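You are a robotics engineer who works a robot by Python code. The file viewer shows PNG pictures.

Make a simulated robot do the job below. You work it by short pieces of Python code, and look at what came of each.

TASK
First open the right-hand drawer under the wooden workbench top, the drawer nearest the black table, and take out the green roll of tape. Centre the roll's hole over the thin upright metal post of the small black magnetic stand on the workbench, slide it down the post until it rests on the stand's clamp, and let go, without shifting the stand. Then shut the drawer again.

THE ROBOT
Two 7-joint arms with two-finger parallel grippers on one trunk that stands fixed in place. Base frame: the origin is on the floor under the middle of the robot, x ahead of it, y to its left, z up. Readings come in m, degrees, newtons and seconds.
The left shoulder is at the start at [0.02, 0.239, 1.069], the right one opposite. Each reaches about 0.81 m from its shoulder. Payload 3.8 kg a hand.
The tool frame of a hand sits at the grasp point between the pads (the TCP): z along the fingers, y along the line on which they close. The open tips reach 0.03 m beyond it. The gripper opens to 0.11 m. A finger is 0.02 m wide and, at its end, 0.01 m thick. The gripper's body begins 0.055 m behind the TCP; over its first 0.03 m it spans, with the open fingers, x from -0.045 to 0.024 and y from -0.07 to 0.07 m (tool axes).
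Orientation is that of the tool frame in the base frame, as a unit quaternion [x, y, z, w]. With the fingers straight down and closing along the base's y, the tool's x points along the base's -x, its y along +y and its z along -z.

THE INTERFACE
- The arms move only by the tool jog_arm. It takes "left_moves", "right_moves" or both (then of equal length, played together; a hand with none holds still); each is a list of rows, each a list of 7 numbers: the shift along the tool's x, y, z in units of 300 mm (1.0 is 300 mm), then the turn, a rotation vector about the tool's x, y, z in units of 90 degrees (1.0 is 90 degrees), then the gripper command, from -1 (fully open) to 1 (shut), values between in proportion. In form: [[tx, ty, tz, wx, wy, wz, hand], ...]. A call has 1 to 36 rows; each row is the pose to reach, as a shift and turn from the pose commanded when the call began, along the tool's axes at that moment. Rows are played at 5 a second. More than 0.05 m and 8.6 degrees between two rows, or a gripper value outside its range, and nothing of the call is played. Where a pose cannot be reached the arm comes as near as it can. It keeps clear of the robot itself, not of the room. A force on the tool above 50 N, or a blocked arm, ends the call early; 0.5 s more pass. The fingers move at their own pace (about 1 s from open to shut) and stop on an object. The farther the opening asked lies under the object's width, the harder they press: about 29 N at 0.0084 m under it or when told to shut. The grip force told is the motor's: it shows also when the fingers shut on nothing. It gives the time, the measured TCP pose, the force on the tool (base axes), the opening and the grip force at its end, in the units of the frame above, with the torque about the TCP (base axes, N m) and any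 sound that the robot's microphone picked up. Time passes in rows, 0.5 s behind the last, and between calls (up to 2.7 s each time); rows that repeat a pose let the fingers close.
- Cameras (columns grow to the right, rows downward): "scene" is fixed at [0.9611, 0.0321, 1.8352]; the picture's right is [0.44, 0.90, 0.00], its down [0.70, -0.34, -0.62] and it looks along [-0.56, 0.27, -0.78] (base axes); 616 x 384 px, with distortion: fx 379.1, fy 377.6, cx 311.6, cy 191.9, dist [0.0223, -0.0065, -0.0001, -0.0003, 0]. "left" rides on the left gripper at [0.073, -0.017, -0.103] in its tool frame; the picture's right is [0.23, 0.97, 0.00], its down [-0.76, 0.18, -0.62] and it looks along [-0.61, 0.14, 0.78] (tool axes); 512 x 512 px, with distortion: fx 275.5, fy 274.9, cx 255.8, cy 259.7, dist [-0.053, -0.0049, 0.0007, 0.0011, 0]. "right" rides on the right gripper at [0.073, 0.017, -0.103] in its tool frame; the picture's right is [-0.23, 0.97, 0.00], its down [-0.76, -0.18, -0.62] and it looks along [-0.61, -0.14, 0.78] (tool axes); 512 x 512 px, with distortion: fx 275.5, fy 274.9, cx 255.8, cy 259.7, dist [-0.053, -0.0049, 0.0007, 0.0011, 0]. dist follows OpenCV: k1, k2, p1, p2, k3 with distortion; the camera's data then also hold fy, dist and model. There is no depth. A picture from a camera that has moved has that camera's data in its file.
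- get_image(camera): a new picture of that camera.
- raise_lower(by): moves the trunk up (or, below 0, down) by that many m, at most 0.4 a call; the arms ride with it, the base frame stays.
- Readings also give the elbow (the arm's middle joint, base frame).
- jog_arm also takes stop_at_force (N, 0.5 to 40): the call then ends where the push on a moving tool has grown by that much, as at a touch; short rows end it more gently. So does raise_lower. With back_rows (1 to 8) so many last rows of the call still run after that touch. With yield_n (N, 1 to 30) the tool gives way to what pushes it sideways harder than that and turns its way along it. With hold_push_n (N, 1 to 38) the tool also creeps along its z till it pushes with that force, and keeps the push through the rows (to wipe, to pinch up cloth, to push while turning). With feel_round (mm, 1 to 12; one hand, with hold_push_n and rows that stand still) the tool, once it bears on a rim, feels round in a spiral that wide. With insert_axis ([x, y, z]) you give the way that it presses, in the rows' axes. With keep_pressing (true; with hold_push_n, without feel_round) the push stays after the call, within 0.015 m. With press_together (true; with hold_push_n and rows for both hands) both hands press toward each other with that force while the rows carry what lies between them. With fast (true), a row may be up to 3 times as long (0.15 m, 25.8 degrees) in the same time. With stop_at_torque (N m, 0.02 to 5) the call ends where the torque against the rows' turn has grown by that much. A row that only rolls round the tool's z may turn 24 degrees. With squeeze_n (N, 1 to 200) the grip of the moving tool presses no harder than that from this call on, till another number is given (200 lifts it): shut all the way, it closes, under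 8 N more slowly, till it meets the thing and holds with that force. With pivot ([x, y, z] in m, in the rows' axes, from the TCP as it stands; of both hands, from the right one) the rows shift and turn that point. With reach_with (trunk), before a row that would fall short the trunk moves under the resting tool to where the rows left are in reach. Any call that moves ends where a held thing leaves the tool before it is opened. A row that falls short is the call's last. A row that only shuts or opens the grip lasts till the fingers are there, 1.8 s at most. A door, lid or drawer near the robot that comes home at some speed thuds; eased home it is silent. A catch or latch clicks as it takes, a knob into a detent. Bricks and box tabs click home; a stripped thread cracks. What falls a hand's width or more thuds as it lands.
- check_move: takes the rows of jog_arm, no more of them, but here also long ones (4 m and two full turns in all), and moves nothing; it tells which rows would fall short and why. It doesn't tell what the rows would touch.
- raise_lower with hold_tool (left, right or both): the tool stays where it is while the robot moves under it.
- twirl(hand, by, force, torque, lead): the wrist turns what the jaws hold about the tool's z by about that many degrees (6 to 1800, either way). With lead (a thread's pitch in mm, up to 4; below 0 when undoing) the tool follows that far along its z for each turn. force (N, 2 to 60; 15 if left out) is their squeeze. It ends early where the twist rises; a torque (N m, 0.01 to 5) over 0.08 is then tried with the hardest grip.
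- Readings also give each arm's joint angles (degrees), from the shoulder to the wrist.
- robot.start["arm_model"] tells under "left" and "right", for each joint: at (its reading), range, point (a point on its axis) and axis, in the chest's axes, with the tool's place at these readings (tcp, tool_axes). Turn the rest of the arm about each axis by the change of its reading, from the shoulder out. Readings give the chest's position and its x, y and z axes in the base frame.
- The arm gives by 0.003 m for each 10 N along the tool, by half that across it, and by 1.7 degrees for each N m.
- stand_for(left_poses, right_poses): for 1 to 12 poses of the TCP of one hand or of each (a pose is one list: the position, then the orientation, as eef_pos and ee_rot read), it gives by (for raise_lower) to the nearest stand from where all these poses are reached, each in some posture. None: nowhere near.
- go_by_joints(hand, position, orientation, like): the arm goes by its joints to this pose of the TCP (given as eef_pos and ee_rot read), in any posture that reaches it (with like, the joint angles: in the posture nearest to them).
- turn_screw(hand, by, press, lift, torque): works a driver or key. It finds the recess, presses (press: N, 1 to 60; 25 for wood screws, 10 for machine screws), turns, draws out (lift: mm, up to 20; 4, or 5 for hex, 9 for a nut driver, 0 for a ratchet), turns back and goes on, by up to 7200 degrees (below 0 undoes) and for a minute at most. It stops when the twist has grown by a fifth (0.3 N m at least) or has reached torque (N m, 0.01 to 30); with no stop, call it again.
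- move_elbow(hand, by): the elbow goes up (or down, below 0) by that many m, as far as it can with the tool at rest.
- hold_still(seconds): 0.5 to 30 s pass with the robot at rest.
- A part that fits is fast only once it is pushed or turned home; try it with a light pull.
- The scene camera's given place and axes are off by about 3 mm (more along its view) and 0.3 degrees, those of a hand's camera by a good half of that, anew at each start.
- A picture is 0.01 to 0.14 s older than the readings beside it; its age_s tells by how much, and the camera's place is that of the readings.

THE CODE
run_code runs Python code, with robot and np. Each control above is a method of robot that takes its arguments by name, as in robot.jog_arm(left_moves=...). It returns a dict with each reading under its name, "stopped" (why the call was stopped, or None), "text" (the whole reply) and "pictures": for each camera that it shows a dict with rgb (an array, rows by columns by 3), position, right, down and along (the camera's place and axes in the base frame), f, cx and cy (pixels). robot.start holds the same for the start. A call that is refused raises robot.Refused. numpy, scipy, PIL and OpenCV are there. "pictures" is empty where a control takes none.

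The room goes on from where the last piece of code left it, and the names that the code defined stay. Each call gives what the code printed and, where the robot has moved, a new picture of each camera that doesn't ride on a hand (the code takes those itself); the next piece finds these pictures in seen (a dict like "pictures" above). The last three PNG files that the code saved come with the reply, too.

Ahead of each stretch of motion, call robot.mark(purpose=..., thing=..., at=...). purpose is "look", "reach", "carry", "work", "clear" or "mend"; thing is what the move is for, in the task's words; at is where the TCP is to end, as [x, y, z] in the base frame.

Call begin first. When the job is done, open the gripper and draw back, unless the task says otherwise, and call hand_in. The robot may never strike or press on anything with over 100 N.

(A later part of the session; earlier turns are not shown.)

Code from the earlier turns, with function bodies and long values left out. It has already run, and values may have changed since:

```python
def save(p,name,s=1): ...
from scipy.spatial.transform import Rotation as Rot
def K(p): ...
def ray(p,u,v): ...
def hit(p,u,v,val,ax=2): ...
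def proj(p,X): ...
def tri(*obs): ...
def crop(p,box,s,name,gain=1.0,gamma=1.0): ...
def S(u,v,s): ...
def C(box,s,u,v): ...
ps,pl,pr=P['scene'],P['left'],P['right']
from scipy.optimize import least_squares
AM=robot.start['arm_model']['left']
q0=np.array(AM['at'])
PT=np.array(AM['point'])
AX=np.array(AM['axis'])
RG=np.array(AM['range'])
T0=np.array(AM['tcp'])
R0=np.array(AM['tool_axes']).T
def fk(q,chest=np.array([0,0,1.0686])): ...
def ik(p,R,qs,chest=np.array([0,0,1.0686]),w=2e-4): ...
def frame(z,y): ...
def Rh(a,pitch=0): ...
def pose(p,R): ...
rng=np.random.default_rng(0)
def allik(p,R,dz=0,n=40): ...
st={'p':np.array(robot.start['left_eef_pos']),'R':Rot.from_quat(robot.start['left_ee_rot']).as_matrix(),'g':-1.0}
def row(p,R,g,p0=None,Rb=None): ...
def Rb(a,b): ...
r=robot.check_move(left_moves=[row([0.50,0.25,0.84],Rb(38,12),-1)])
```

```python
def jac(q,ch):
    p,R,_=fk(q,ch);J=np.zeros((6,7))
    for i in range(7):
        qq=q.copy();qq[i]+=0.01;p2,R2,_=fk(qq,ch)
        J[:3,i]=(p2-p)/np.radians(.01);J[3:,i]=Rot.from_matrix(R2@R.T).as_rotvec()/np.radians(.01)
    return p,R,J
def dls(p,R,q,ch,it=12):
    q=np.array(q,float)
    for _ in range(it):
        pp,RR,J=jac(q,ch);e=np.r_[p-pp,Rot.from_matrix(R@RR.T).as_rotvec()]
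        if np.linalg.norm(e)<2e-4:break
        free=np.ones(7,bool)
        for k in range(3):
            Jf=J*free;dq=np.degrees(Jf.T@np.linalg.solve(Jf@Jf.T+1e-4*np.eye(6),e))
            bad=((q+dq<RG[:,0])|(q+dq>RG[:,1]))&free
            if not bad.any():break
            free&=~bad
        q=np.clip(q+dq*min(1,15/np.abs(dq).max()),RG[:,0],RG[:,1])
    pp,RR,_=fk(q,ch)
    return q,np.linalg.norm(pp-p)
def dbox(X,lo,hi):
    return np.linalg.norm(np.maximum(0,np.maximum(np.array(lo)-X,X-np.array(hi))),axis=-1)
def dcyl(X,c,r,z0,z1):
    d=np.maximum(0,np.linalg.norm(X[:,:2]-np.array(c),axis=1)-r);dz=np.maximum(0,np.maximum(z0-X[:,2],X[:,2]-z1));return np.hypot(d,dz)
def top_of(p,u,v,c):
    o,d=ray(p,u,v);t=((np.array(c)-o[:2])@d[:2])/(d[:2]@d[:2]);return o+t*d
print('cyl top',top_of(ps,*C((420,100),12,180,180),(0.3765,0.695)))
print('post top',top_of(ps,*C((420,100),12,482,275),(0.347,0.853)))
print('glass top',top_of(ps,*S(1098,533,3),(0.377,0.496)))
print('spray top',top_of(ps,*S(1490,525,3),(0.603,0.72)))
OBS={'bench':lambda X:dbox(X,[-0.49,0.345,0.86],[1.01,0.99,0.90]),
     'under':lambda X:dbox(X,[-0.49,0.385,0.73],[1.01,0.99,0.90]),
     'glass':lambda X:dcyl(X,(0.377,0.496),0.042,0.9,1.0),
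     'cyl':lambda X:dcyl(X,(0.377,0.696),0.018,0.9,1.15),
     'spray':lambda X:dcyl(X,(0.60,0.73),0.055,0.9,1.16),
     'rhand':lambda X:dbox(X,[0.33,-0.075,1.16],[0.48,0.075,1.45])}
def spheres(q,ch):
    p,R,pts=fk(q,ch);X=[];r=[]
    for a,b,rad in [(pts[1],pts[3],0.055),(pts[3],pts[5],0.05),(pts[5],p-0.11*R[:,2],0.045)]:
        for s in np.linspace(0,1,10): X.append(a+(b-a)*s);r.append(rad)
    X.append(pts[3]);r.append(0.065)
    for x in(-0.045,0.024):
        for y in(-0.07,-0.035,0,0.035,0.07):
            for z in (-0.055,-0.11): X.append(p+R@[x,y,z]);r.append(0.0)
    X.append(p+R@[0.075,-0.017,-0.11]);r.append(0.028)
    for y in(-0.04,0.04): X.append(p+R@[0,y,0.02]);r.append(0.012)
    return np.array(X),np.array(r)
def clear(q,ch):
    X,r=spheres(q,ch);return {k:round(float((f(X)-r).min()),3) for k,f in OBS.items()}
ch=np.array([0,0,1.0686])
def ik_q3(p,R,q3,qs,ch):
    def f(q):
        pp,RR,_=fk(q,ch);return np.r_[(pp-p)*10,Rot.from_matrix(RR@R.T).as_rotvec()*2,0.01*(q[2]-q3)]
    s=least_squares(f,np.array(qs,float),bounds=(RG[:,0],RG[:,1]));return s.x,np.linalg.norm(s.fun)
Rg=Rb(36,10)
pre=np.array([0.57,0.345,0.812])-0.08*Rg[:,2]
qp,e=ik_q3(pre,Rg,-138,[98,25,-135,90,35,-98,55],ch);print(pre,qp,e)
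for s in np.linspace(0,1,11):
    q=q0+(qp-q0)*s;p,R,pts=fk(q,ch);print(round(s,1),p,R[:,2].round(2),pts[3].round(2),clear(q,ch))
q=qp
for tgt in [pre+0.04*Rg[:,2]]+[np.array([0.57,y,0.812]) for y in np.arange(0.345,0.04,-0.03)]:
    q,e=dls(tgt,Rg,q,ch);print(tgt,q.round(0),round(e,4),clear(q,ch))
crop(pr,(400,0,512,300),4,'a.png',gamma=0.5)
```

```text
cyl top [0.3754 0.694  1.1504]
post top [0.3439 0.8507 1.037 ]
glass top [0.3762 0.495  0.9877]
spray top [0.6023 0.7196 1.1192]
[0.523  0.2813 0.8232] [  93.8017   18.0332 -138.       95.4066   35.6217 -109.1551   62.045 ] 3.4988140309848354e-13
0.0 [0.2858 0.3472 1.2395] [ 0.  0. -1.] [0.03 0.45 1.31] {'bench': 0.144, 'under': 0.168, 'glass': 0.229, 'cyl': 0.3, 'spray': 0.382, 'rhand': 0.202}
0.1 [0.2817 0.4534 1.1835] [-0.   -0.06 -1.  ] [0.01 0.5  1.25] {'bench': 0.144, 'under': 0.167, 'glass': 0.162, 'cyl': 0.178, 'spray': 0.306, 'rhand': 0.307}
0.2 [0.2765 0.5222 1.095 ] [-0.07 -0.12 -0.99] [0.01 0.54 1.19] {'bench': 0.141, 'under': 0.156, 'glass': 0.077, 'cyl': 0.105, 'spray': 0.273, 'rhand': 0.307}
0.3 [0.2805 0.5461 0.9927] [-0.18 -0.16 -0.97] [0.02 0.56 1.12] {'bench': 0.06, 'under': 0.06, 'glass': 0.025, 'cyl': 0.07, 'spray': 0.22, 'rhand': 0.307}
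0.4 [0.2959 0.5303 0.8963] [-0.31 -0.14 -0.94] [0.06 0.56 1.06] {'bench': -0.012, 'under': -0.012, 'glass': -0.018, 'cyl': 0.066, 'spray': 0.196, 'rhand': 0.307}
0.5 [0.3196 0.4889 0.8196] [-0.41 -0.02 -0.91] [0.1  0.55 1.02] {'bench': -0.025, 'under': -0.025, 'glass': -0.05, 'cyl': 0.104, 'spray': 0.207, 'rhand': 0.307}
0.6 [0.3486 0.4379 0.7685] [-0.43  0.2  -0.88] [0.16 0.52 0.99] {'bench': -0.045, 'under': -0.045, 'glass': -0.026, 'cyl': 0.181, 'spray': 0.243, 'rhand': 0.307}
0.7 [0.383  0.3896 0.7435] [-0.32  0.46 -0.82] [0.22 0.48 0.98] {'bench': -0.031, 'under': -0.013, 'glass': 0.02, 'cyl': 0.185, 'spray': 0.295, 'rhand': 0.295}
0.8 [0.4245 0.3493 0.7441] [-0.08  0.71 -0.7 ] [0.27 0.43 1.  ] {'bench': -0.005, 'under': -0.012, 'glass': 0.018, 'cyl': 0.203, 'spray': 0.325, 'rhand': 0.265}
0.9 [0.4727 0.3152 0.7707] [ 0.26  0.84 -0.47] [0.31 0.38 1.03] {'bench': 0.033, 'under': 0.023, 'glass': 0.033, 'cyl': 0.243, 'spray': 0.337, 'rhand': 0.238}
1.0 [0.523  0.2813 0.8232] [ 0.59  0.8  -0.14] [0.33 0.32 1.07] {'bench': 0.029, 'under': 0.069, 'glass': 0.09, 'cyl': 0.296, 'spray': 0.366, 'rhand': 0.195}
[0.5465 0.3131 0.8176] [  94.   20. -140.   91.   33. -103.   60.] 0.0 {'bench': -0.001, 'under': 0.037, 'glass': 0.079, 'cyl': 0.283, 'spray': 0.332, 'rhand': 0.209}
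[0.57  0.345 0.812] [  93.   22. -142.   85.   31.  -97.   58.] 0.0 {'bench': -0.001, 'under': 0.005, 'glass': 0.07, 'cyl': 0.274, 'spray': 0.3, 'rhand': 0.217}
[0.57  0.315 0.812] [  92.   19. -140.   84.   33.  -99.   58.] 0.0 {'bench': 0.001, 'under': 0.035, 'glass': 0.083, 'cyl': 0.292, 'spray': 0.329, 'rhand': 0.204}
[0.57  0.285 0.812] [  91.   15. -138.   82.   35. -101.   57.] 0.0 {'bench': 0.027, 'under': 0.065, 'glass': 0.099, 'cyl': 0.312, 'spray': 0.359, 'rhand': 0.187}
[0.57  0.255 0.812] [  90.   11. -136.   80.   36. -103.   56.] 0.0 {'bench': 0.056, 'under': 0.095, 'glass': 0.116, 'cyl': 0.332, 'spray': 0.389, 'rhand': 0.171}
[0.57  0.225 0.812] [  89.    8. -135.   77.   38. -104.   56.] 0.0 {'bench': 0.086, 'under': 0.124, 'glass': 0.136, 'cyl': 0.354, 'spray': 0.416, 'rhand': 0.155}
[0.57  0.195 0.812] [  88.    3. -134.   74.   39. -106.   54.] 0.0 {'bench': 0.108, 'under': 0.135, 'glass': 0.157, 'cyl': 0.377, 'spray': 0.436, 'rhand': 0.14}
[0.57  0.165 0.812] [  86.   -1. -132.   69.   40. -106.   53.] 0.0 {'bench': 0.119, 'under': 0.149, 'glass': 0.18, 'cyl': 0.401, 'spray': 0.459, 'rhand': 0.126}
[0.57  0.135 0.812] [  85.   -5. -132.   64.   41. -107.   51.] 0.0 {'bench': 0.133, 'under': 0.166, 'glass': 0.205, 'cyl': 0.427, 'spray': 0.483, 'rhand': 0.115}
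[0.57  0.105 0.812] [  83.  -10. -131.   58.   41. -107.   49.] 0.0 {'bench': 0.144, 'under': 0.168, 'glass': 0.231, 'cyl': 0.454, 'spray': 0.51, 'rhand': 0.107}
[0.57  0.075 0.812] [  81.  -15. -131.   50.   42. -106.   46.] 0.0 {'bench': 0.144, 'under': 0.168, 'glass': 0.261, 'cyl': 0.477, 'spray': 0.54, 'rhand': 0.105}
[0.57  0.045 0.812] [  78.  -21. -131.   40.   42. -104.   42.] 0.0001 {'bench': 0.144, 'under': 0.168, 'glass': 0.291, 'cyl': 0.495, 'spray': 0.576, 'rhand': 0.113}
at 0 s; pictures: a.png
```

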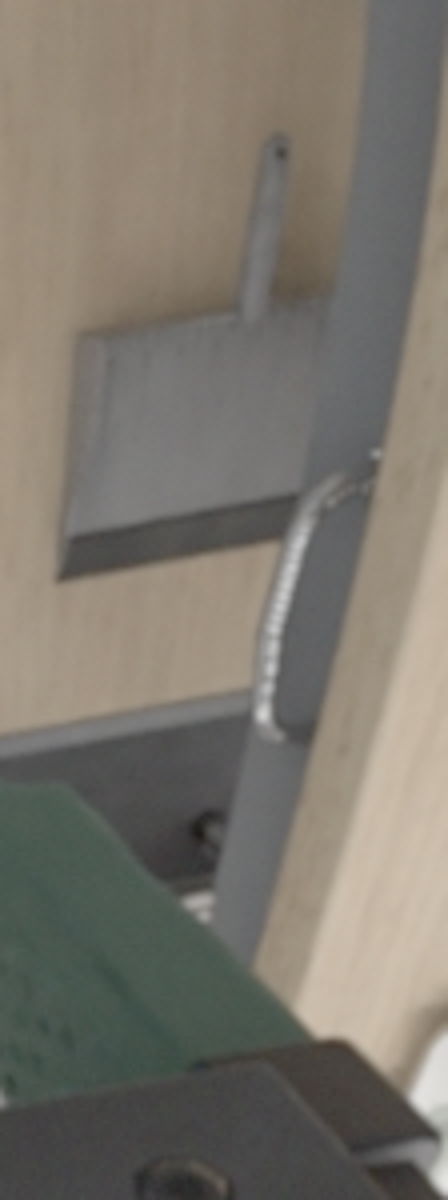

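```python
def slerp(Ra,Rb_,s): return Rot.from_rotvec(Rot.from_matrix(Rb_@Ra.T).as_rotvec()*s).as_matrix()@Ra
pS,RS,_=fk(q0,ch)
def jpath(qa,qb,ch,n=21):
    pa=fk(qa,ch)[0];pb=fk(qb,ch)[0];dev=0;zmin=9;cl={};L=0;pp=pa
    for s in np.linspace(0,1,n):
        q=qa+(qb-qa)*s;p,R,pts=fk(q,ch)
        t=np.clip((p-pa)@(pb-pa)/((pb-pa)@(pb-pa)),0,1);dev=max(dev,np.linalg.norm(p-pa-t*(pb-pa)));zmin=min(zmin,p[2]);L+=np.linalg.norm(p-pp);pp=p
        for k,v in clear(q,ch).items(): cl[k]=min(cl.get(k,9),v)
    return round(dev,3),round(zmin,3),round(L,3),cl
for pm in [(0.45,0.30,1.12),(0.50,0.30,1.10),(0.52,0.28,1.08),(0.48,0.35,1.12)]:
  for fr in [0.2,0.4]:
    for q3 in [-90,-110,-130]:
        Rm=slerp(RS,Rg,fr)
        qm,e=ik_q3(np.array(pm),Rm,q3,[120,40,q3,90,80,-105,50],ch)
        print(pm,fr,qm.round(0),round(e,3),jpath(q0,qm,ch) if e<0.01 else '')
```

```text
(0.45, 0.3, 1.12) 0.2 [ 121.   46.  -92.   93.   97. -115.   40.] 0.027 
(0.45, 0.3, 1.12) 0.2 [ 134.   44. -110.   93.  105. -106.   38.] 0.0 (np.float64(0.203), np.float64(1.045), np.float64(0.558), {'bench': 0.097, 'under': 0.097, 'glass': -0.002, 'cyl': 0.085, 'spray': 0.216, 'rhand': 0.125})
(0.45, 0.3, 1.12) 0.2 [ 146.   38. -130.   93.  115.  -95.   33.] 0.0 (np.float64(0.193), np.float64(1.041), np.float64(0.573), {'bench': 0.09, 'under': 0.09, 'glass': 0.003, 'cyl': 0.088, 'spray': 0.209, 'rhand': 0.125})
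(0.45, 0.3, 1.12) 0.4 [ 125.   44.  -99.  102.   87. -115.   38.] 0.095 
(0.45, 0.3, 1.12) 0.4 [ 134.   42. -110.  101.   92. -109.   38.] 0.0 (np.float64(0.21), np.float64(1.032), np.float64(0.575), {'bench': 0.089, 'under': 0.089, 'glass': -0.011, 'cyl': 0.091, 'spray': 0.225, 'rhand': 0.082})
(0.45, 0.3, 1.12) 0.4 [ 147.   36. -130.  101.  102.  -96.   36.] 0.0 (np.float64(0.197), np.float64(1.03), np.float64(0.591), {'bench': 0.082, 'under': 0.082, 'glass': -0.002, 'cyl': 0.095, 'spray': 0.229, 'rhand': 0.082})
(0.5, 0.3, 1.1) 0.2 [ 115.   41.  -90.   82.   90. -113.   33.] 0.0 (np.float64(0.229), np.float64(1.023), np.float64(0.624), {'bench': 0.077, 'under': 0.077, 'glass': -0.012, 'cyl': 0.057, 'spray': 0.183, 'rhand': 0.125})
(0.5, 0.3, 1.1) 0.2 [ 128.   39. -110.   82.  101. -103.   32.] 0.0 (np.float64(0.218), np.float64(1.019), np.float64(0.619), {'bench': 0.07, 'under': 0.07, 'glass': -0.012, 'cyl': 0.063, 'spray': 0.182, 'rhand': 0.125})
(0.5, 0.3, 1.1) 0.2 [ 139.   34. -130.   82.  113.  -92.   29.] 0.0 (np.float64(0.207), np.float64(1.012), np.float64(0.632), {'bench': 0.062, 'under': 0.062, 'glass': -0.012, 'cyl': 0.058, 'spray': 0.179, 'rhand': 0.125})
(0.5, 0.3, 1.1) 0.4 [ 116.   40.  -93.   92.   78. -115.   32.] 0.034 
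(0.5, 0.3, 1.1) 0.4 [ 127.   38. -110.   92.   87. -106.   34.] 0.0 (np.float64(0.225), np.float64(1.006), np.float64(0.634), {'bench': 0.063, 'under': 0.063, 'glass': -0.012, 'cyl': 0.07, 'spray': 0.199, 'rhand': 0.082})
(0.5, 0.3, 1.1) 0.4 [ 140.   32. -130.   92.   99.  -93.   33.] 0.0 (np.float64(0.211), np.float64(1.001), np.float64(0.648), {'bench': 0.054, 'under': 0.054, 'glass': -0.012, 'cyl': 0.076, 'spray': 0.2, 'rhand': 0.082})
(0.52, 0.28, 1.08) 0.2 [ 112.   37.  -90.   79.   89. -111.   34.] 0.0 (np.float64(0.236), np.float64(1.005), np.float64(0.657), {'bench': 0.06, 'under': 0.06, 'glass': -0.012, 'cyl': 0.052, 'spray': 0.174, 'rhand': 0.107})
(0.52, 0.28, 1.08) 0.2 [ 124.   35. -110.   79.  101. -101.   33.] 0.0 (np.float64(0.225), np.float64(1.002), np.float64(0.649), {'bench': 0.054, 'under': 0.054, 'glass': -0.012, 'cyl': 0.053, 'spray': 0.172, 'rhand': 0.107})
(0.52, 0.28, 1.08) 0.2 [ 135.   30. -130.   79.  114.  -89.   30.] 0.0 (np.float64(0.212), np.float64(0.996), np.float64(0.66), {'bench': 0.045, 'under': 0.046, 'glass': -0.012, 'cyl': 0.047, 'spray': 0.17, 'rhand': 0.107})
(0.52, 0.28, 1.08) 0.4 [ 111.   36.  -90.   88.   74. -115.   33.] 0.005 (np.float64(0.246), np.float64(0.992), np.float64(0.676), {'bench': 0.052, 'under': 0.052, 'glass': -0.012, 'cyl': 0.059, 'spray': 0.186, 'rhand': 0.062})
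(0.52, 0.28, 1.08) 0.4 [ 124.   34. -110.   88.   86. -104.   35.] 0.0 (np.float64(0.232), np.float64(0.989), np.float64(0.666), {'bench': 0.046, 'under': 0.046, 'glass': -0.012, 'cyl': 0.065, 'spray': 0.191, 'rhand': 0.062})
(0.52, 0.28, 1.08) 0.4 [ 136.   28. -130.   88.   99.  -90.   34.] 0.0 (np.float64(0.217), np.float64(0.984), np.float64(0.677), {'bench': 0.037, 'under': 0.038, 'glass': -0.012, 'cyl': 0.068, 'spray': 0.19, 'rhand': 0.062})
(0.48, 0.35, 1.12) 0.2 [ 119.   47.  -91.   84.   91. -115.   28.] 0.016 
(0.48, 0.35, 1.12) 0.2 [ 131.   46. -110.   84.  100. -106.   27.] 0.0 (np.float64(0.212), np.float64(1.032), np.float64(0.587), {'bench': 0.084, 'under': 0.084, 'glass': -0.012, 'cyl': 0.061, 'spray': 0.188, 'rhand': 0.175})
(0.48, 0.35, 1.12) 0.2 [ 143.   41. -130.   84.  110.  -96.   24.] 0.0 (np.float64(0.201), np.float64(1.023), np.float64(0.604), {'bench': 0.074, 'under': 0.074, 'glass': -0.012, 'cyl': 0.062, 'spray': 0.185, 'rhand': 0.175})
(0.48, 0.35, 1.12) 0.4 [ 120.   47.  -95.   95.   79. -115.   27.] 0.054 
(0.48, 0.35, 1.12) 0.4 [ 131.   46. -110.   94.   86. -108.   28.] 0.0 (np.float64(0.217), np.float64(1.021), np.float64(0.6), {'bench': 0.079, 'under': 0.079, 'glass': -0.012, 'cyl': 0.072, 'spray': 0.201, 'rhand': 0.132})
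(0.48, 0.35, 1.12) 0.4 [ 144.   40. -130.   94.   96.  -96.   28.] 0.0 (np.float64(0.204), np.float64(1.014), np.float64(0.616), {'bench': 0.068, 'under': 0.068, 'glass': -0.012, 'cyl': 0.077, 'spray': 0.206, 'rhand': 0.132})
at 0 s; pictures: none, as the robot has not moved
```

```python
for pm in [(0.42,0.30,1.22),(0.45,0.32,1.22),(0.46,0.30,1.25),(0.45,0.28,1.20)]:
  for fr in [0.15,0.3]:
    for q3 in [-115,-130]:
        Rm=slerp(RS,Rg,fr)
        qm,e=ik_q3(np.array(pm),Rm,q3,[140,40,q3,90,100,-105,50],ch)
        if e>0.01: print(pm,fr,q3,'no');continue
        print(pm,fr,qm.round(0),*jpath(q0,qm,ch))
        q=qm;cl={}
        for s in np.linspace(0,1,15):
            q,e=dls(np.array(pm)*(1-s)+s*np.array([0.505,0.25,0.83]),slerp(Rm,Rg,s),q,ch)
            for k,v in clear(q,ch).items(): cl[k]=min(cl.get(k,9),v)
        print('      ->',q.round(0),round(e,4),cl)
```

```text
(0.42, 0.3, 1.22) 0.15 [ 147.   39. -115.   81.  117. -113.   31.] 0.2 1.087 0.579 {'bench': 0.113, 'under': 0.113, 'glass': 0.035, 'cyl': 0.076, 'spray': 0.207, 'rhand': 0.132}
      -> [  99.    9. -144.   98.   48. -108.   70.] 0.0 {'bench': 0.049, 'under': 0.088, 'glass': 0.142, 'cyl': 0.269, 'spray': 0.358, 'rhand': 0.028}
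(0.42, 0.3, 1.22) 0.15 [ 155.   34. -130.   81.  125. -106.   26.] 0.195 1.081 0.594 {'bench': 0.112, 'under': 0.112, 'glass': 0.03, 'cyl': 0.079, 'spray': 0.198, 'rhand': 0.132}
      -> [ 100.    7. -147.   98.   50. -106.   72.] 0.0 {'bench': 0.049, 'under': 0.088, 'glass': 0.155, 'cyl': 0.316, 'spray': 0.358, 'rhand': 0.028}
(0.42, 0.3, 1.22) 0.3 [ 148.   38. -115.   87.  108. -113.   30.] 0.202 1.081 0.587 {'bench': 0.114, 'under': 0.114, 'glass': 0.03, 'cyl': 0.082, 'spray': 0.215, 'rhand': 0.103}
      -> [ 100.    8. -146.   98.   49. -107.   71.] 0.0 {'bench': 0.05, 'under': 0.089, 'glass': 0.15, 'cyl': 0.272, 'spray': 0.357, 'rhand': 0.021}
(0.42, 0.3, 1.22) 0.3 [ 157.   33. -130.   87.  116. -104.   26.] 0.196 1.077 0.603 {'bench': 0.113, 'under': 0.113, 'glass': 0.026, 'cyl': 0.085, 'spray': 0.215, 'rhand': 0.103}
      -> [ 100.    7. -147.   98.   50. -106.   72.] 0.0 {'bench': 0.05, 'under': 0.089, 'glass': 0.154, 'cyl': 0.324, 'spray': 0.357, 'rhand': 0.021}
(0.45, 0.32, 1.22) 0.15 [ 143.   37. -115.   72.  113. -113.   24.] 0.218 1.074 0.618 {'bench': 0.11, 'under': 0.11, 'glass': 0.021, 'cyl': 0.059, 'spray': 0.181, 'rhand': 0.152}
      -> [ 100.    7. -146.   98.   50. -107.   72.] 0.0 {'bench': 0.046, 'under': 0.085, 'glass': 0.152, 'cyl': 0.261, 'spray': 0.331, 'rhand': 0.038}
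(0.45, 0.32, 1.22) 0.15 [ 151.   33. -130.   72.  122. -106.   20.] 0.212 1.066 0.633 {'bench': 0.109, 'under': 0.109, 'glass': 0.012, 'cyl': 0.055, 'spray': 0.174, 'rhand': 0.152}
      -> [ 100.    7. -147.   98.   50. -106.   72.] 0.0 {'bench': 0.046, 'under': 0.085, 'glass': 0.155, 'cyl': 0.307, 'spray': 0.331, 'rhand': 0.038}
(0.45, 0.32, 1.22) 0.3 [ 144.   37. -115.   80.  104. -112.   24.] 0.218 1.068 0.622 {'bench': 0.111, 'under': 0.111, 'glass': 0.018, 'cyl': 0.065, 'spray': 0.193, 'rhand': 0.123}
      -> [  99.    9. -145.   98.   48. -108.   70.] 0.0 {'bench': 0.048, 'under': 0.087, 'glass': 0.144, 'cyl': 0.263, 'spray': 0.33, 'rhand': 0.031}
(0.45, 0.32, 1.22) 0.3 [ 153.   32. -130.   80.  113. -104.   21.] 0.211 1.062 0.637 {'bench': 0.11, 'under': 0.11, 'glass': 0.011, 'cyl': 0.071, 'spray': 0.193, 'rhand': 0.123}
      -> [ 100.    7. -146.   98.   50. -107.   72.] 0.0 {'bench': 0.048, 'under': 0.087, 'glass': 0.152, 'cyl': 0.312, 'spray': 0.33, 'rhand': 0.031}
(0.46, 0.3, 1.25) 0.15 -115 no
(0.46, 0.3, 1.25) 0.15 [ 150.   26. -130.   62.  125. -109.   17.] 0.223 1.064 0.686 {'bench': 0.105, 'under': 0.105, 'glass': 0.01, 'cyl': 0.038, 'spray': 0.152, 'rhand': 0.132}
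      -> [ 100.    7. -146.   98.   50. -107.   72.] 0.0 {'bench': 0.051, 'under': 0.089, 'glass': 0.152, 'cyl': 0.327, 'spray': 0.347, 'rhand': 0.024}
(0.46, 0.3, 1.25) 0.3 [ 145.   30. -115.   71.  105. -114.   20.] 0.224 1.069 0.671 {'bench': 0.108, 'under': 0.108, 'glass': 0.017, 'cyl': 0.054, 'spray': 0.181, 'rhand': 0.103}
      -> [ 100.    8. -146.   98.   49. -107.   71.] 0.0 {'bench': 0.052, 'under': 0.09, 'glass': 0.15, 'cyl': 0.279, 'spray': 0.347, 'rhand': 0.018}
(0.46, 0.3, 1.25) 0.3 [ 152.   26. -130.   71.  115. -106.   17.] 0.22 1.063 0.686 {'bench': 0.106, 'under': 0.106, 'glass': 0.011, 'cyl': 0.057, 'spray': 0.173, 'rhand': 0.103}
      -> [ 100.    7. -147.   98.   50. -106.   72.] 0.0 {'bench': 0.052, 'under': 0.09, 'glass': 0.155, 'cyl': 0.332, 'spray': 0.347, 'rhand': 0.018}
(0.45, 0.28, 1.2) 0.15 [ 142.   35. -115.   77.  116. -110.   31.] 0.208 1.073 0.608 {'bench': 0.108, 'under': 0.108, 'glass': 0.02, 'cyl': 0.07, 'spray': 0.19, 'rhand': 0.112}
      -> [  99.    8. -145.   98.   48. -108.   71.] 0.0 {'bench': 0.051, 'under': 0.091, 'glass': 0.146, 'cyl': 0.274, 'spray': 0.365, 'rhand': 0.019}
(0.45, 0.28, 1.2) 0.15 [ 150.   30. -130.   77.  125. -102.   27.] 0.202 1.068 0.621 {'bench': 0.108, 'under': 0.108, 'glass': 0.017, 'cyl': 0.065, 'spray': 0.182, 'rhand': 0.112}
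      -> [ 100.    7. -146.   98.   50. -107.   72.] 0.0 {'bench': 0.051, 'under': 0.091, 'glass': 0.152, 'cyl': 0.32, 'spray': 0.365, 'rhand': 0.019}
(0.45, 0.28, 1.2) 0.3 [ 143.   34. -115.   84.  107. -110.   31.] 0.211 1.066 0.616 {'bench': 0.109, 'under': 0.109, 'glass': 0.015, 'cyl': 0.076, 'spray': 0.205, 'rhand': 0.083}
      -> [ 100.    7. -147.   98.   50. -107.   72.] 0.0 {'bench': 0.052, 'under': 0.092, 'glass': 0.153, 'cyl': 0.278, 'spray': 0.364, 'rhand': 0.016}
(0.45, 0.28, 1.2) 0.3 [ 152.   29. -130.   84.  116. -101.   27.] 0.204 1.063 0.629 {'bench': 0.108, 'under': 0.108, 'glass': 0.013, 'cyl': 0.08, 'spray': 0.199, 'rhand': 0.083}
      -> [ 100.    7. -147.   98.   50. -106.   72.] 0.0 {'bench': 0.052, 'under': 0.092, 'glass': 0.155, 'cyl': 0.329, 'spray': 0.364, 'rhand': 0.016}
at 0 s; pictures: none, as the robot has not moved
```

```python
res=[]
pre1=np.array([0.505,0.25,0.83])
for x in [0.34,0.38,0.42]:
 for y in [0.28,0.33]:
  for z in [1.10,1.14]:
   for fr in [0.0,0.2,0.4]:
    for q3 in [-115,-132]:
        pm=np.array([x,y,z]);Rm=slerp(RS,Rg,fr)
        qm,e=ik_q3(pm,Rm,q3,[140,40,q3,90,100,-105,50],ch)
        if e>0.005: continue
        dev,zmin,L,cl=jpath(q0,qm,ch,15)
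        res.append((pm,fr,qm,dev,z-zmin,L+np.linalg.norm(pm-pre1),cl))
for r in res:
    if r[3]<0.195 and r[4]<0.055: print(r[0],r[1],r[2].round(0),r[3],round(r[4],3),round(r[5],2),r[6])
```

```text
[0.34 0.28 1.1 ] 0.0 [ 145.   57. -115.  113.  124. -100.   53.] 0.163 0.024 0.75 {'bench': 0.119, 'under': 0.119, 'glass': 0.065, 'cyl': 0.136, 'spray': 0.28, 'rhand': 0.135}
[0.34 0.28 1.1 ] 0.0 [ 157.   52. -132.  113.  129.  -92.   47.] 0.16 0.025 0.76 {'bench': 0.118, 'under': 0.118, 'glass': 0.065, 'cyl': 0.132, 'spray': 0.27, 'rhand': 0.131}
[0.34 0.28 1.1 ] 0.2 [ 146.   52. -115.  119.  115. -104.   53.] 0.166 0.033 0.76 {'bench': 0.118, 'under': 0.118, 'glass': 0.061, 'cyl': 0.139, 'spray': 0.285, 'rhand': 0.105}
[0.34 0.28 1.1 ] 0.2 [ 159.   46. -132.  119.  120.  -94.   48.] 0.159 0.032 0.78 {'bench': 0.119, 'under': 0.119, 'glass': 0.061, 'cyl': 0.138, 'spray': 0.28, 'rhand': 0.103}
[0.34 0.28 1.1 ] 0.4 [ 146.   47. -115.  125.  105. -108.   55.] 0.17 0.045 0.78 {'bench': 0.112, 'under': 0.112, 'glass': 0.058, 'cyl': 0.144, 'spray': 0.289, 'rhand': 0.068}
[0.34 0.28 1.1 ] 0.4 [ 160.   40. -132.  125.  110.  -95.   51.] 0.159 0.041 0.81 {'bench': 0.111, 'under': 0.112, 'glass': 0.06, 'cyl': 0.14, 'spray': 0.286, 'rhand': 0.068}
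[0.34 0.28 1.14] 0.0 [ 148.   54. -115.  107.  128. -104.   50.] 0.165 0.044 0.79 {'bench': 0.119, 'under': 0.119, 'glass': 0.072, 'cyl': 0.131, 'spray': 0.274, 'rhand': 0.135}
[0.34 0.28 1.14] 0.0 [ 161.   49. -132.  107.  133.  -96.   44.] 0.163 0.047 0.81 {'bench': 0.119, 'under': 0.12, 'glass': 0.07, 'cyl': 0.127, 'spray': 0.263, 'rhand': 0.131}
[0.34 0.28 1.14] 0.2 [ 150.   50. -115.  113.  118. -107.   50.] 0.168 0.054 0.81 {'bench': 0.119, 'under': 0.119, 'glass': 0.066, 'cyl': 0.134, 'spray': 0.278, 'rhand': 0.105}
[0.34 0.28 1.14] 0.2 [ 163.   44. -132.  113.  124.  -97.   44.] 0.163 0.054 0.83 {'bench': 0.119, 'under': 0.119, 'glass': 0.065, 'cyl': 0.133, 'spray': 0.273, 'rhand': 0.103}
[0.34 0.33 1.1 ] 0.0 [ 145.   64. -115.  111.  120. -105.   46.] 0.164 0.03 0.75 {'bench': 0.119, 'under': 0.119, 'glass': 0.055, 'cyl': 0.129, 'spray': 0.275, 'rhand': 0.185}
[0.34 0.33 1.1 ] 0.0 [ 158.   60. -132.  111.  124.  -99.   42.] 0.161 0.033 0.76 {'bench': 0.117, 'under': 0.117, 'glass': 0.054, 'cyl': 0.127, 'spray': 0.27, 'rhand': 0.184}
[0.34 0.33 1.1 ] 0.2 [ 146.   60. -115.  118.  110. -108.   47.] 0.165 0.039 0.76 {'bench': 0.116, 'under': 0.116, 'glass': 0.05, 'cyl': 0.135, 'spray': 0.282, 'rhand': 0.155}
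[0.34 0.33 1.1 ] 0.2 [ 159.   55. -132.  118.  114. -100.   43.] 0.159 0.041 0.78 {'bench': 0.112, 'under': 0.112, 'glass': 0.049, 'cyl': 0.132, 'spray': 0.277, 'rhand': 0.155}
[0.34 0.33 1.1 ] 0.4 [ 146.   56. -115.  126.   99. -112.   47.] 0.167 0.051 0.78 {'bench': 0.109, 'under': 0.109, 'glass': 0.045, 'cyl': 0.142, 'spray': 0.289, 'rhand': 0.116}
[0.34 0.33 1.1 ] 0.4 [ 160.   51. -132.  126.  103. -101.   45.] 0.158 0.052 0.8 {'bench': 0.105, 'under': 0.105, 'glass': 0.047, 'cyl': 0.138, 'spray': 0.285, 'rhand': 0.116}
[0.34 0.33 1.14] 0.0 [ 149.   60. -115.  105.  124. -109.   45.] 0.17 0.051 0.79 {'bench': 0.119, 'under': 0.121, 'glass': 0.062, 'cyl': 0.123, 'spray': 0.267, 'rhand': 0.185}
[0.34 0.33 1.14] 0.0 [ 161.   56. -132.  105.  128. -102.   39.] 0.167 0.054 0.81 {'bench': 0.119, 'under': 0.119, 'glass': 0.059, 'cyl': 0.122, 'spray': 0.263, 'rhand': 0.182}
[0.38 0.28 1.1 ] 0.0 [ 141.   53. -115.  105.  122.  -99.   48.] 0.173 0.033 0.77 {'bench': 0.116, 'under': 0.116, 'glass': 0.043, 'cyl': 0.118, 'spray': 0.253, 'rhand': 0.135}
[0.38 0.28 1.1 ] 0.0 [ 153.   48. -132.  105.  128.  -91.   42.] 0.169 0.034 0.78 {'bench': 0.114, 'under': 0.115, 'glass': 0.046, 'cyl': 0.116, 'spray': 0.243, 'rhand': 0.131}
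[0.38 0.28 1.1 ] 0.2 [ 142.   49. -115.  111.  112. -103.   49.] 0.177 0.043 0.78 {'bench': 0.11, 'under': 0.11, 'glass': 0.039, 'cyl': 0.121, 'spray': 0.263, 'rhand': 0.105}
[0.38 0.28 1.1 ] 0.2 [ 154.   43. -132.  111.  118.  -92.   44.] 0.17 0.042 0.8 {'bench': 0.108, 'under': 0.108, 'glass': 0.042, 'cyl': 0.123, 'spray': 0.258, 'rhand': 0.104}
[0.38 0.28 1.1 ] 0.4 [ 155.   38. -132.  118.  107.  -94.   47.] 0.172 0.053 0.82 {'bench': 0.099, 'under': 0.099, 'glass': 0.04, 'cyl': 0.125, 'spray': 0.267, 'rhand': 0.062}
[0.38 0.28 1.14] 0.0 [ 144.   50. -115.   99.  125. -103.   46.] 0.176 0.054 0.81 {'bench': 0.117, 'under': 0.117, 'glass': 0.05, 'cyl': 0.113, 'spray': 0.246, 'rhand': 0.135}
[0.38 0.33 1.1 ] 0.0 [ 141.   59. -115.  103.  118. -104.   42.] 0.174 0.038 0.77 {'bench': 0.113, 'under': 0.113, 'glass': 0.031, 'cyl': 0.109, 'spray': 0.248, 'rhand': 0.185}
[0.38 0.33 1.1 ] 0.0 [ 153.   55. -132.  103.  124.  -96.   37.] 0.171 0.042 0.78 {'bench': 0.107, 'under': 0.107, 'glass': 0.032, 'cyl': 0.111, 'spray': 0.242, 'rhand': 0.182}
[0.38 0.33 1.1 ] 0.2 [ 142.   56. -115.  111.  107. -106.   43.] 0.177 0.048 0.78 {'bench': 0.107, 'under': 0.107, 'glass': 0.026, 'cyl': 0.116, 'spray': 0.258, 'rhand': 0.155}
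[0.38 0.33 1.1 ] 0.2 [ 154.   51. -132.  111.  112.  -97.   39.] 0.17 0.051 0.8 {'bench': 0.102, 'under': 0.102, 'glass': 0.029, 'cyl': 0.115, 'spray': 0.256, 'rhand': 0.155}
[0.42 0.28 1.1 ] 0.0 [ 137.   48. -115.   96.  121.  -99.   43.] 0.184 0.043 0.79 {'bench': 0.106, 'under': 0.106, 'glass': 0.022, 'cyl': 0.1, 'spray': 0.224, 'rhand': 0.135}
[0.42 0.28 1.1 ] 0.0 [ 148.   43. -132.   96.  128.  -90.   38.] 0.179 0.045 0.8 {'bench': 0.102, 'under': 0.103, 'glass': 0.026, 'cyl': 0.092, 'spray': 0.216, 'rhand': 0.132}
[0.42 0.28 1.1 ] 0.2 [ 138.   45. -115.  103.  109. -102.   44.] 0.188 0.054 0.81 {'bench': 0.098, 'under': 0.098, 'glass': 0.017, 'cyl': 0.104, 'spray': 0.239, 'rhand': 0.105}
[0.42 0.28 1.1 ] 0.2 [ 150.   39. -132.  103.  117.  -91.   40.] 0.181 0.054 0.82 {'bench': 0.096, 'under': 0.096, 'glass': 0.023, 'cyl': 0.107, 'spray': 0.234, 'rhand': 0.105}
[0.42 0.33 1.1 ] 0.0 [ 137.   54. -115.   94.  117. -102.   37.] 0.185 0.047 0.79 {'bench': 0.102, 'under': 0.102, 'glass': 0.01, 'cyl': 0.09, 'spray': 0.218, 'rhand': 0.185}
[0.42 0.33 1.1 ] 0.0 [ 148.   49. -132.   94.  124.  -95.   33.] 0.18 0.053 0.81 {'bench': 0.095, 'under': 0.095, 'glass': 0.013, 'cyl': 0.085, 'spray': 0.213, 'rhand': 0.182}
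at 0 s; pictures: none, as the robot has not moved
```

```python
last={}
def upd(r):
    global last,ch
    last=r;ch=np.array(r['chest position'])
def show(r):
    print('stopped',r['stopped'],'| pos',r['left_eef_pos'],'gap',r['left_finger_gap'],'grip',r['left_grip_force'],'F',r['left_wrist_force'],'T',r['left_wrist_torque'])
    print('  q',r['left_joint angles'],'elbow',r['left_elbow'],'chest',r['chest position'],'t',r['time_s'])
    for l in r['text'].split('\n'):
        if not l.startswith(('left_','right_','time_s','chest','trunk')): print('  >',l)
pm=np.array([0.35,0.27,1.13]);Rm=slerp(RS,Rg,0.1)
qm,e=ik_q3(pm,Rm,-125,[140,40,-125,90,100,-105,50],ch)
print(qm,jpath(q0,qm,ch))
robot.mark(purpose='reach',thing='right-hand drawer handle',at=[0.57,0.345,0.81])
try:
    r=robot.go_by_joints(hand='left',position=pm.tolist(),orientation=Rot.from_matrix(Rm).as_quat().tolist(),like=qm.tolist())
    upd(r);show(r);st['p']=pm;st['R']=Rm
except robot.Refused as e: print('refused',e)
def pic(c): return robot.get_image(camera=c)['pictures'][c]
L1=pic('left');save(L1,'left.png',2)
```

```text
[ 154.8509   47.3248 -125.      109.7894  125.5922  -98.2203   47.403 ] (np.float64(0.165), np.float64(1.085), np.float64(0.464), {'bench': 0.118, 'under': 0.118, 'glass': 0.064, 'cyl': 0.128, 'spray': 0.269, 'rhand': 0.109})
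refused it found no way there; nothing moved
at 0 s; pictures: scene, left.png
```

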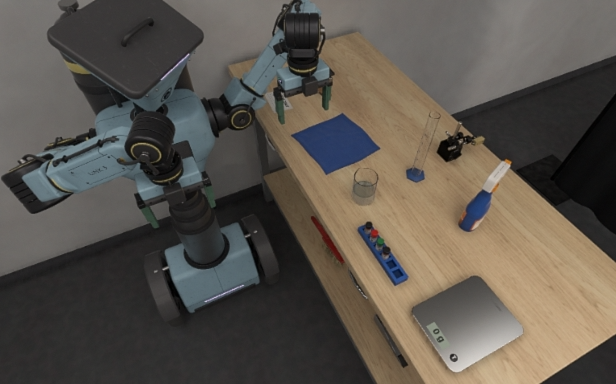

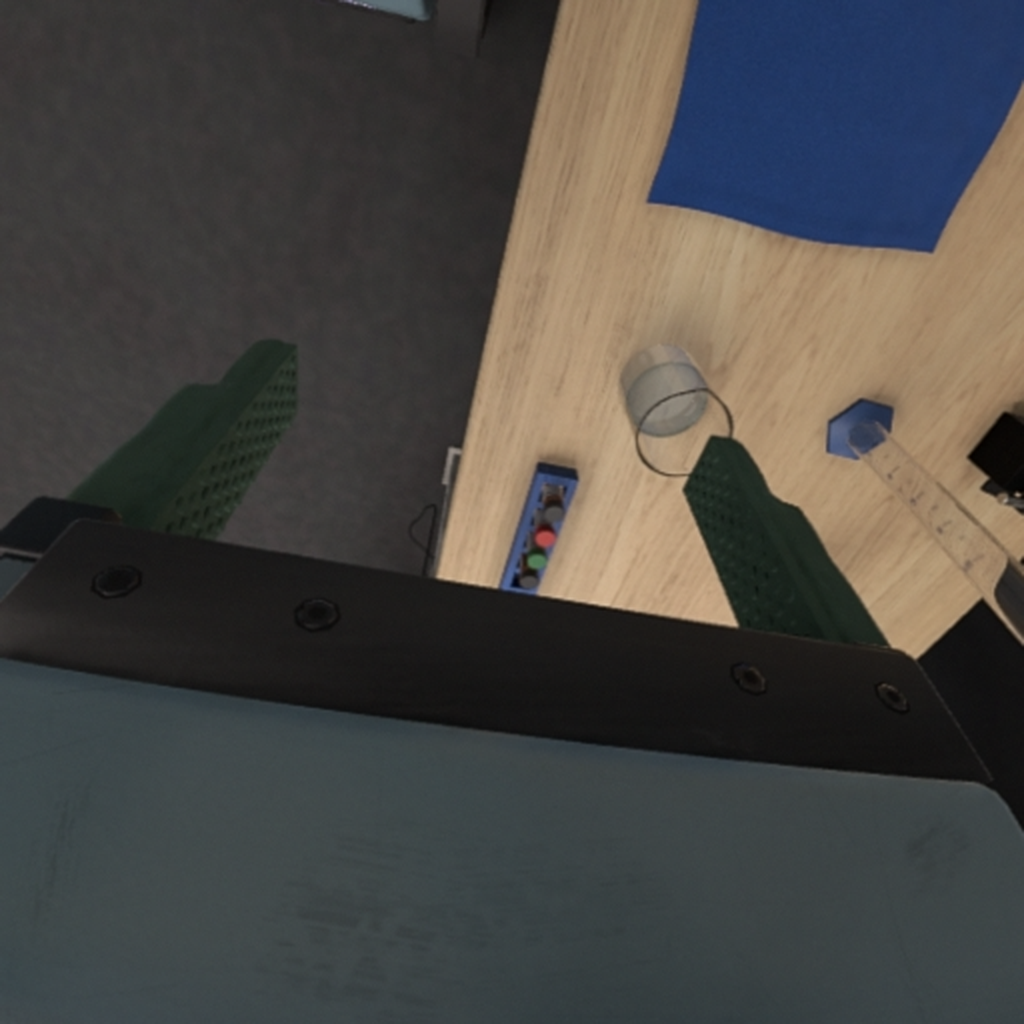

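```python
done=False
for pm,fr,q3 in [((0.34,0.28,1.10),0.0,-115),((0.32,0.28,1.10),0.1,-125),((0.31,0.30,1.10),0.0,-105),((0.30,0.33,1.09),0.0,-115)]:
    pm=np.array(pm);Rm=slerp(RS,Rg,fr)
    qm,e=ik_q3(pm,Rm,q3,[140,40,q3,90,100,-105,50],ch)
    print(qm,e,jpath(q0,qm,ch))
    try:
        r=robot.go_by_joints(hand='left',position=pm.tolist(),orientation=Rot.from_matrix(Rm).as_quat().tolist(),like=qm.tolist())
        upd(r);show(r);st['p']=pm;st['R']=Rm;done=True;break
    except robot.Refused as e: print('refused',e)
if done: L1=pic('left');save(L1,'left.png',2)
```

```text
[ 144.6647   57.2604 -115.      113.1797  124.2405  -99.9779   52.5771] 1.489769734081875e-10 (np.float64(0.164), np.float64(1.076), np.float64(0.433), {'bench': 0.119, 'under': 0.119, 'glass': 0.066, 'cyl': 0.135, 'spray': 0.279, 'rhand': 0.135})
stopped None | pos [0.3404, 0.2811, 1.1001] gap 0.1099 grip 0.1 F [0.0, -0.3, -0.7] T [0.01, 0.0, 0.01]
  q [143.6, 57.5, -113.8, 113.4, 123.7, -100.3, 52.8] elbow [0.1443, 0.4938, 1.2194] chest [-0.0003, -0.0003, 1.069] t 5.4
at 5 s; pictures: scene, left.png
```

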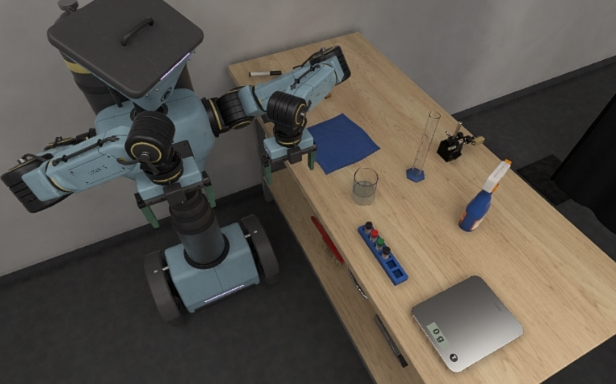

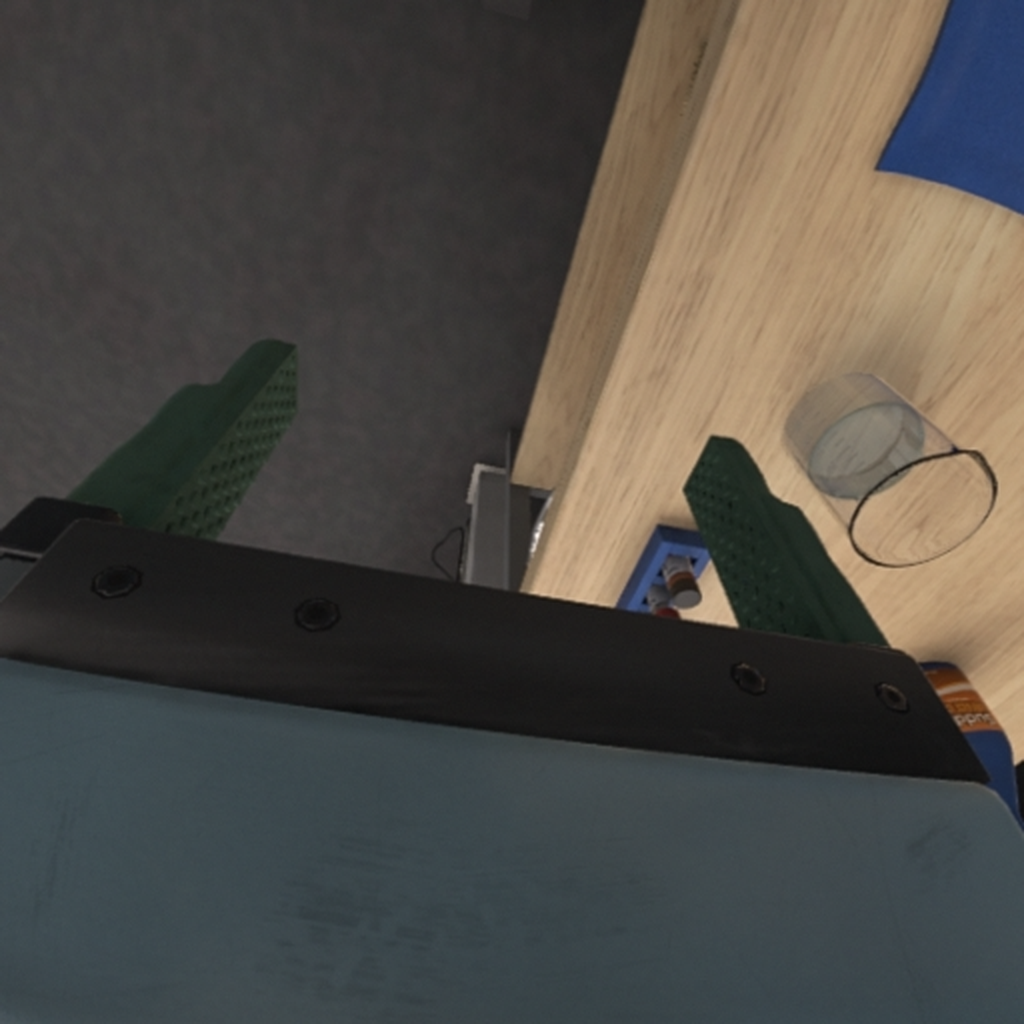

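```python
from scipy.interpolate import CubicSpline, PchipInterpolator
from scipy.spatial.transform import Slerp
def gcmd(w): return float(np.clip(1-2*w/0.11,-1,1))
def plan(wps,vs=0.035,va=7.0,ease=True):
    """wps: list of (p,R,g); returns poses along a smooth path from the commanded pose"""
    W=[(st['p'],st['R'],st['g'])]+[(np.array(p,float),R,g) for p,R,g in wps]
    d=[0]
    for a,b in zip(W[:-1],W[1:]):
        d.append(d[-1]+max(np.linalg.norm(b[0]-a[0])/vs,np.degrees(Rot.from_matrix(b[1]@a[1].T).magnitude())/va,1e-3))
    d=np.array(d);fp=PchipInterpolator(d,np.array([w[0] for w in W]));fr=Slerp(d,Rot.from_matrix(np.array([w[1] for w in W])))
    n=int(np.ceil(d[-1]))+(2 if ease else 0)
    while True:
        w=np.ones(n)
        if ease and n>=4: w[0]=w[-1]=0.35;w[1]=w[-2]=0.75
        s=np.minimum(np.cumsum(w)/w.sum()*d[-1],d[-1])
        out=[(fp(t),fr(t).as_matrix(),float(np.interp(t,d,[w_[2] for w_ in W]))) for t in s]
        seq=[W[0]]+out
        if all(np.linalg.norm(b[0]-a[0])<0.047 and np.degrees(Rot.from_matrix(b[1]@a[1].T).magnitude())<8.0 for a,b in zip(seq[:-1],seq[1:])): return out
        n+=1
def sim(path,verbose=False):
    q=np.array(last['left_joint angles']);cl={};qs=[]
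    for p,R,g in path:
        q,e=dls(p,R,q,ch);qs.append(q);c=clear(q,ch)
        for k,v in c.items(): cl[k]=min(cl.get(k,9),v)
        if verbose: print(p,q.round(0),round(e,4),fk(q,ch)[2][3].round(2),c)
    print('end q',q.round(0),'err',round(e,4),cl);return qs
def chk(path):
    print(robot.check_move(left_moves=[row(*x) for x in path])['text'])
def run(path,**kw):
    r=robot.jog_arm(left_moves=[row(*x) for x in path],**kw);upd(r);show(r)
    if r['stopped'] is None and not any(k in kw for k in('yield_n','hold_push_n')):
        st['p'],st['R'],st['g']=np.array(path[-1][0]),path[-1][1],path[-1][2]
        print('  err',np.array(r['left_eef_pos'])-st['p'],np.degrees(Rot.from_matrix(Rot.from_quat(r['left_ee_rot']).as_matrix()@st['R'].T).as_rotvec()).round(2))
    else:
        st['p']=np.array(r['left_eef_pos']);st['R']=Rot.from_quat(r['left_ee_rot']).as_matrix();st['g']=path[-1][2]
    return r
pre=np.array([0.572,0.345,0.812])-0.09*Rg[:,2]
path=plan([([0.45,0.245,0.92],slerp(st['R'],Rg,0.6),gcmd(0.07)),(pre,Rg,gcmd(0.045))])
qs=sim(path,True);chk(path)
```

```text
[0.345  0.2765 1.0911] [ 143.   56. -114.  114.  122.  -99.   53.] 0.0 [0.15 0.49 1.22] {'bench': 0.145, 'under': 0.165, 'glass': 0.145, 'cyl': 0.231, 'spray': 0.384, 'rhand': 0.127}
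[0.3557 0.2698 1.0724] [ 141.   54. -116.  116.  117.  -97.   54.] 0.0 [0.16 0.48 1.23] {'bench': 0.145, 'under': 0.161, 'glass': 0.142, 'cyl': 0.23, 'spray': 0.387, 'rhand': 0.111}
[0.3699 0.2623 1.048 ] [ 139.   50. -118.  118.  111.  -95.   56.] 0.0 [0.18 0.47 1.23] {'bench': 0.131, 'under': 0.147, 'glass': 0.141, 'cyl': 0.23, 'spray': 0.38, 'rhand': 0.094}
[0.3839 0.2563 1.0243] [ 136.   45. -120.  119.  105.  -93.   58.] 0.0 [0.2  0.45 1.24] {'bench': 0.114, 'under': 0.133, 'glass': 0.143, 'cyl': 0.233, 'spray': 0.375, 'rhand': 0.074}
[0.3979 0.2518 1.0013] [ 134.   41. -122.  120.   99.  -92.   60.] 0.0 [0.22 0.43 1.24] {'bench': 0.099, 'under': 0.122, 'glass': 0.148, 'cyl': 0.238, 'spray': 0.371, 'rhand': 0.052}
[0.4117 0.2485 0.9791] [ 131.   36. -125.  120.   92.  -92.   62.] 0.0 [0.24 0.41 1.24] {'bench': 0.086, 'under': 0.112, 'glass': 0.154, 'cyl': 0.246, 'spray': 0.369, 'rhand': 0.036}
[0.4254 0.2464 0.9575] [ 128.   32. -128.  119.   86.  -91.   65.] 0.0 [0.26 0.39 1.23] {'bench': 0.074, 'under': 0.104, 'glass': 0.161, 'cyl': 0.257, 'spray': 0.37, 'rhand': 0.035}
[0.4389 0.2453 0.9366] [ 125.   27. -131.  117.   81.  -92.   67.] 0.0 [0.27 0.37 1.22] {'bench': 0.065, 'under': 0.098, 'glass': 0.168, 'cyl': 0.271, 'spray': 0.373, 'rhand': 0.053}
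[0.4524 0.245  0.9164] [ 122.   23. -134.  115.   75.  -93.   69.] 0.0 [0.29 0.34 1.21] {'bench': 0.057, 'under': 0.094, 'glass': 0.175, 'cyl': 0.286, 'spray': 0.378, 'rhand': 0.074}
[0.4658 0.2467 0.8969] [ 118.   18. -137.  113.   70.  -94.   71.] 0.0 [0.31 0.32 1.2 ] {'bench': 0.052, 'under': 0.091, 'glass': 0.181, 'cyl': 0.302, 'spray': 0.386, 'rhand': 0.091}
[0.479  0.2506 0.8782] [ 115.   14. -141.  110.   65.  -95.   72.] 0.0 [0.32 0.3  1.18] {'bench': 0.048, 'under': 0.088, 'glass': 0.177, 'cyl': 0.317, 'spray': 0.391, 'rhand': 0.105}
[0.492  0.2564 0.8602] [ 111.   11. -145.  106.   61.  -97.   73.] 0.0 [0.33 0.28 1.16] {'bench': 0.046, 'under': 0.086, 'glass': 0.173, 'cyl': 0.333, 'spray': 0.386, 'rhand': 0.116}
[0.505  0.2637 0.8429] [ 105.   11. -145.  101.   53. -101.   71.] 0.0 [0.33 0.29 1.13] {'bench': 0.042, 'under': 0.082, 'glass': 0.149, 'cyl': 0.33, 'spray': 0.38, 'rhand': 0.139}
[0.5146 0.2701 0.8304] [ 100.   12. -145.   98.   47. -104.   69.] 0.0 [0.34 0.29 1.1 ] {'bench': 0.039, 'under': 0.079, 'glass': 0.132, 'cyl': 0.327, 'spray': 0.376, 'rhand': 0.156}
[0.5191 0.2733 0.8246] [  99.   11. -147.   96.   46. -105.   69.] 0.0 [0.34 0.28 1.09] {'bench': 0.037, 'under': 0.077, 'glass': 0.132, 'cyl': 0.331, 'spray': 0.374, 'rhand': 0.154}
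end q [  99.   11. -147.   96.   46. -105.   69.] err 0.0 {'bench': 0.037, 'under': 0.077, 'glass': 0.132, 'cyl': 0.23, 'spray': 0.369, 'rhand': 0.035}
every row is in reach
at 5 s; pictures: scene
```

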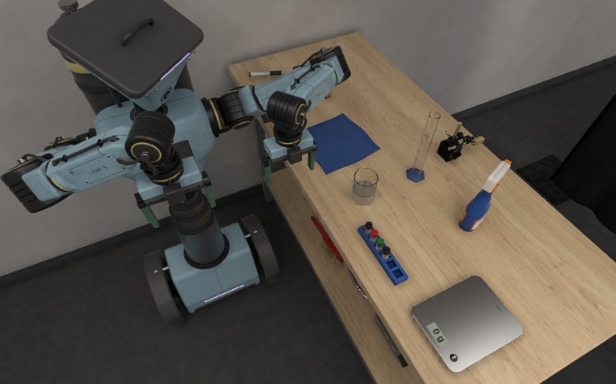

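```python
path=plan([([0.45,0.245,0.92],slerp(st['R'],Rg,0.52),gcmd(0.07)),(pre,Rg,gcmd(0.045))])
qs=sim(path)
r=run(path)
L2=pic('left');save(L2,'left.png',2);R2=pic('right');save(R2,'right.png',2)
```

```text
end q [  98.   12. -146.   96.   45. -105.   69.] err 0.0 {'bench': 0.037, 'under': 0.077, 'glass': 0.129, 'cyl': 0.226, 'spray': 0.363, 'rhand': 0.042}
stopped None | pos [0.5182, 0.274, 0.8246] gap 0.045 grip 0.1 F [0.3, 0.2, 0.3] T [0.0, 0.0, 0.01]
  q [98.3, 11.6, -145.8, 96.0, 44.5, -105.3, 68.6] elbow [0.3402, 0.2849, 1.0919] chest [-0.0001, -0.0003, 1.0686] t 8.8
  > left joints allow a turn about the tool's z of: [240.0, -120.0]
  err [-0.0009  0.0007 -0.    ] [ 0.15 -0.14 -0.14]
at 9 s; pictures: scene, left.png, right.png
```

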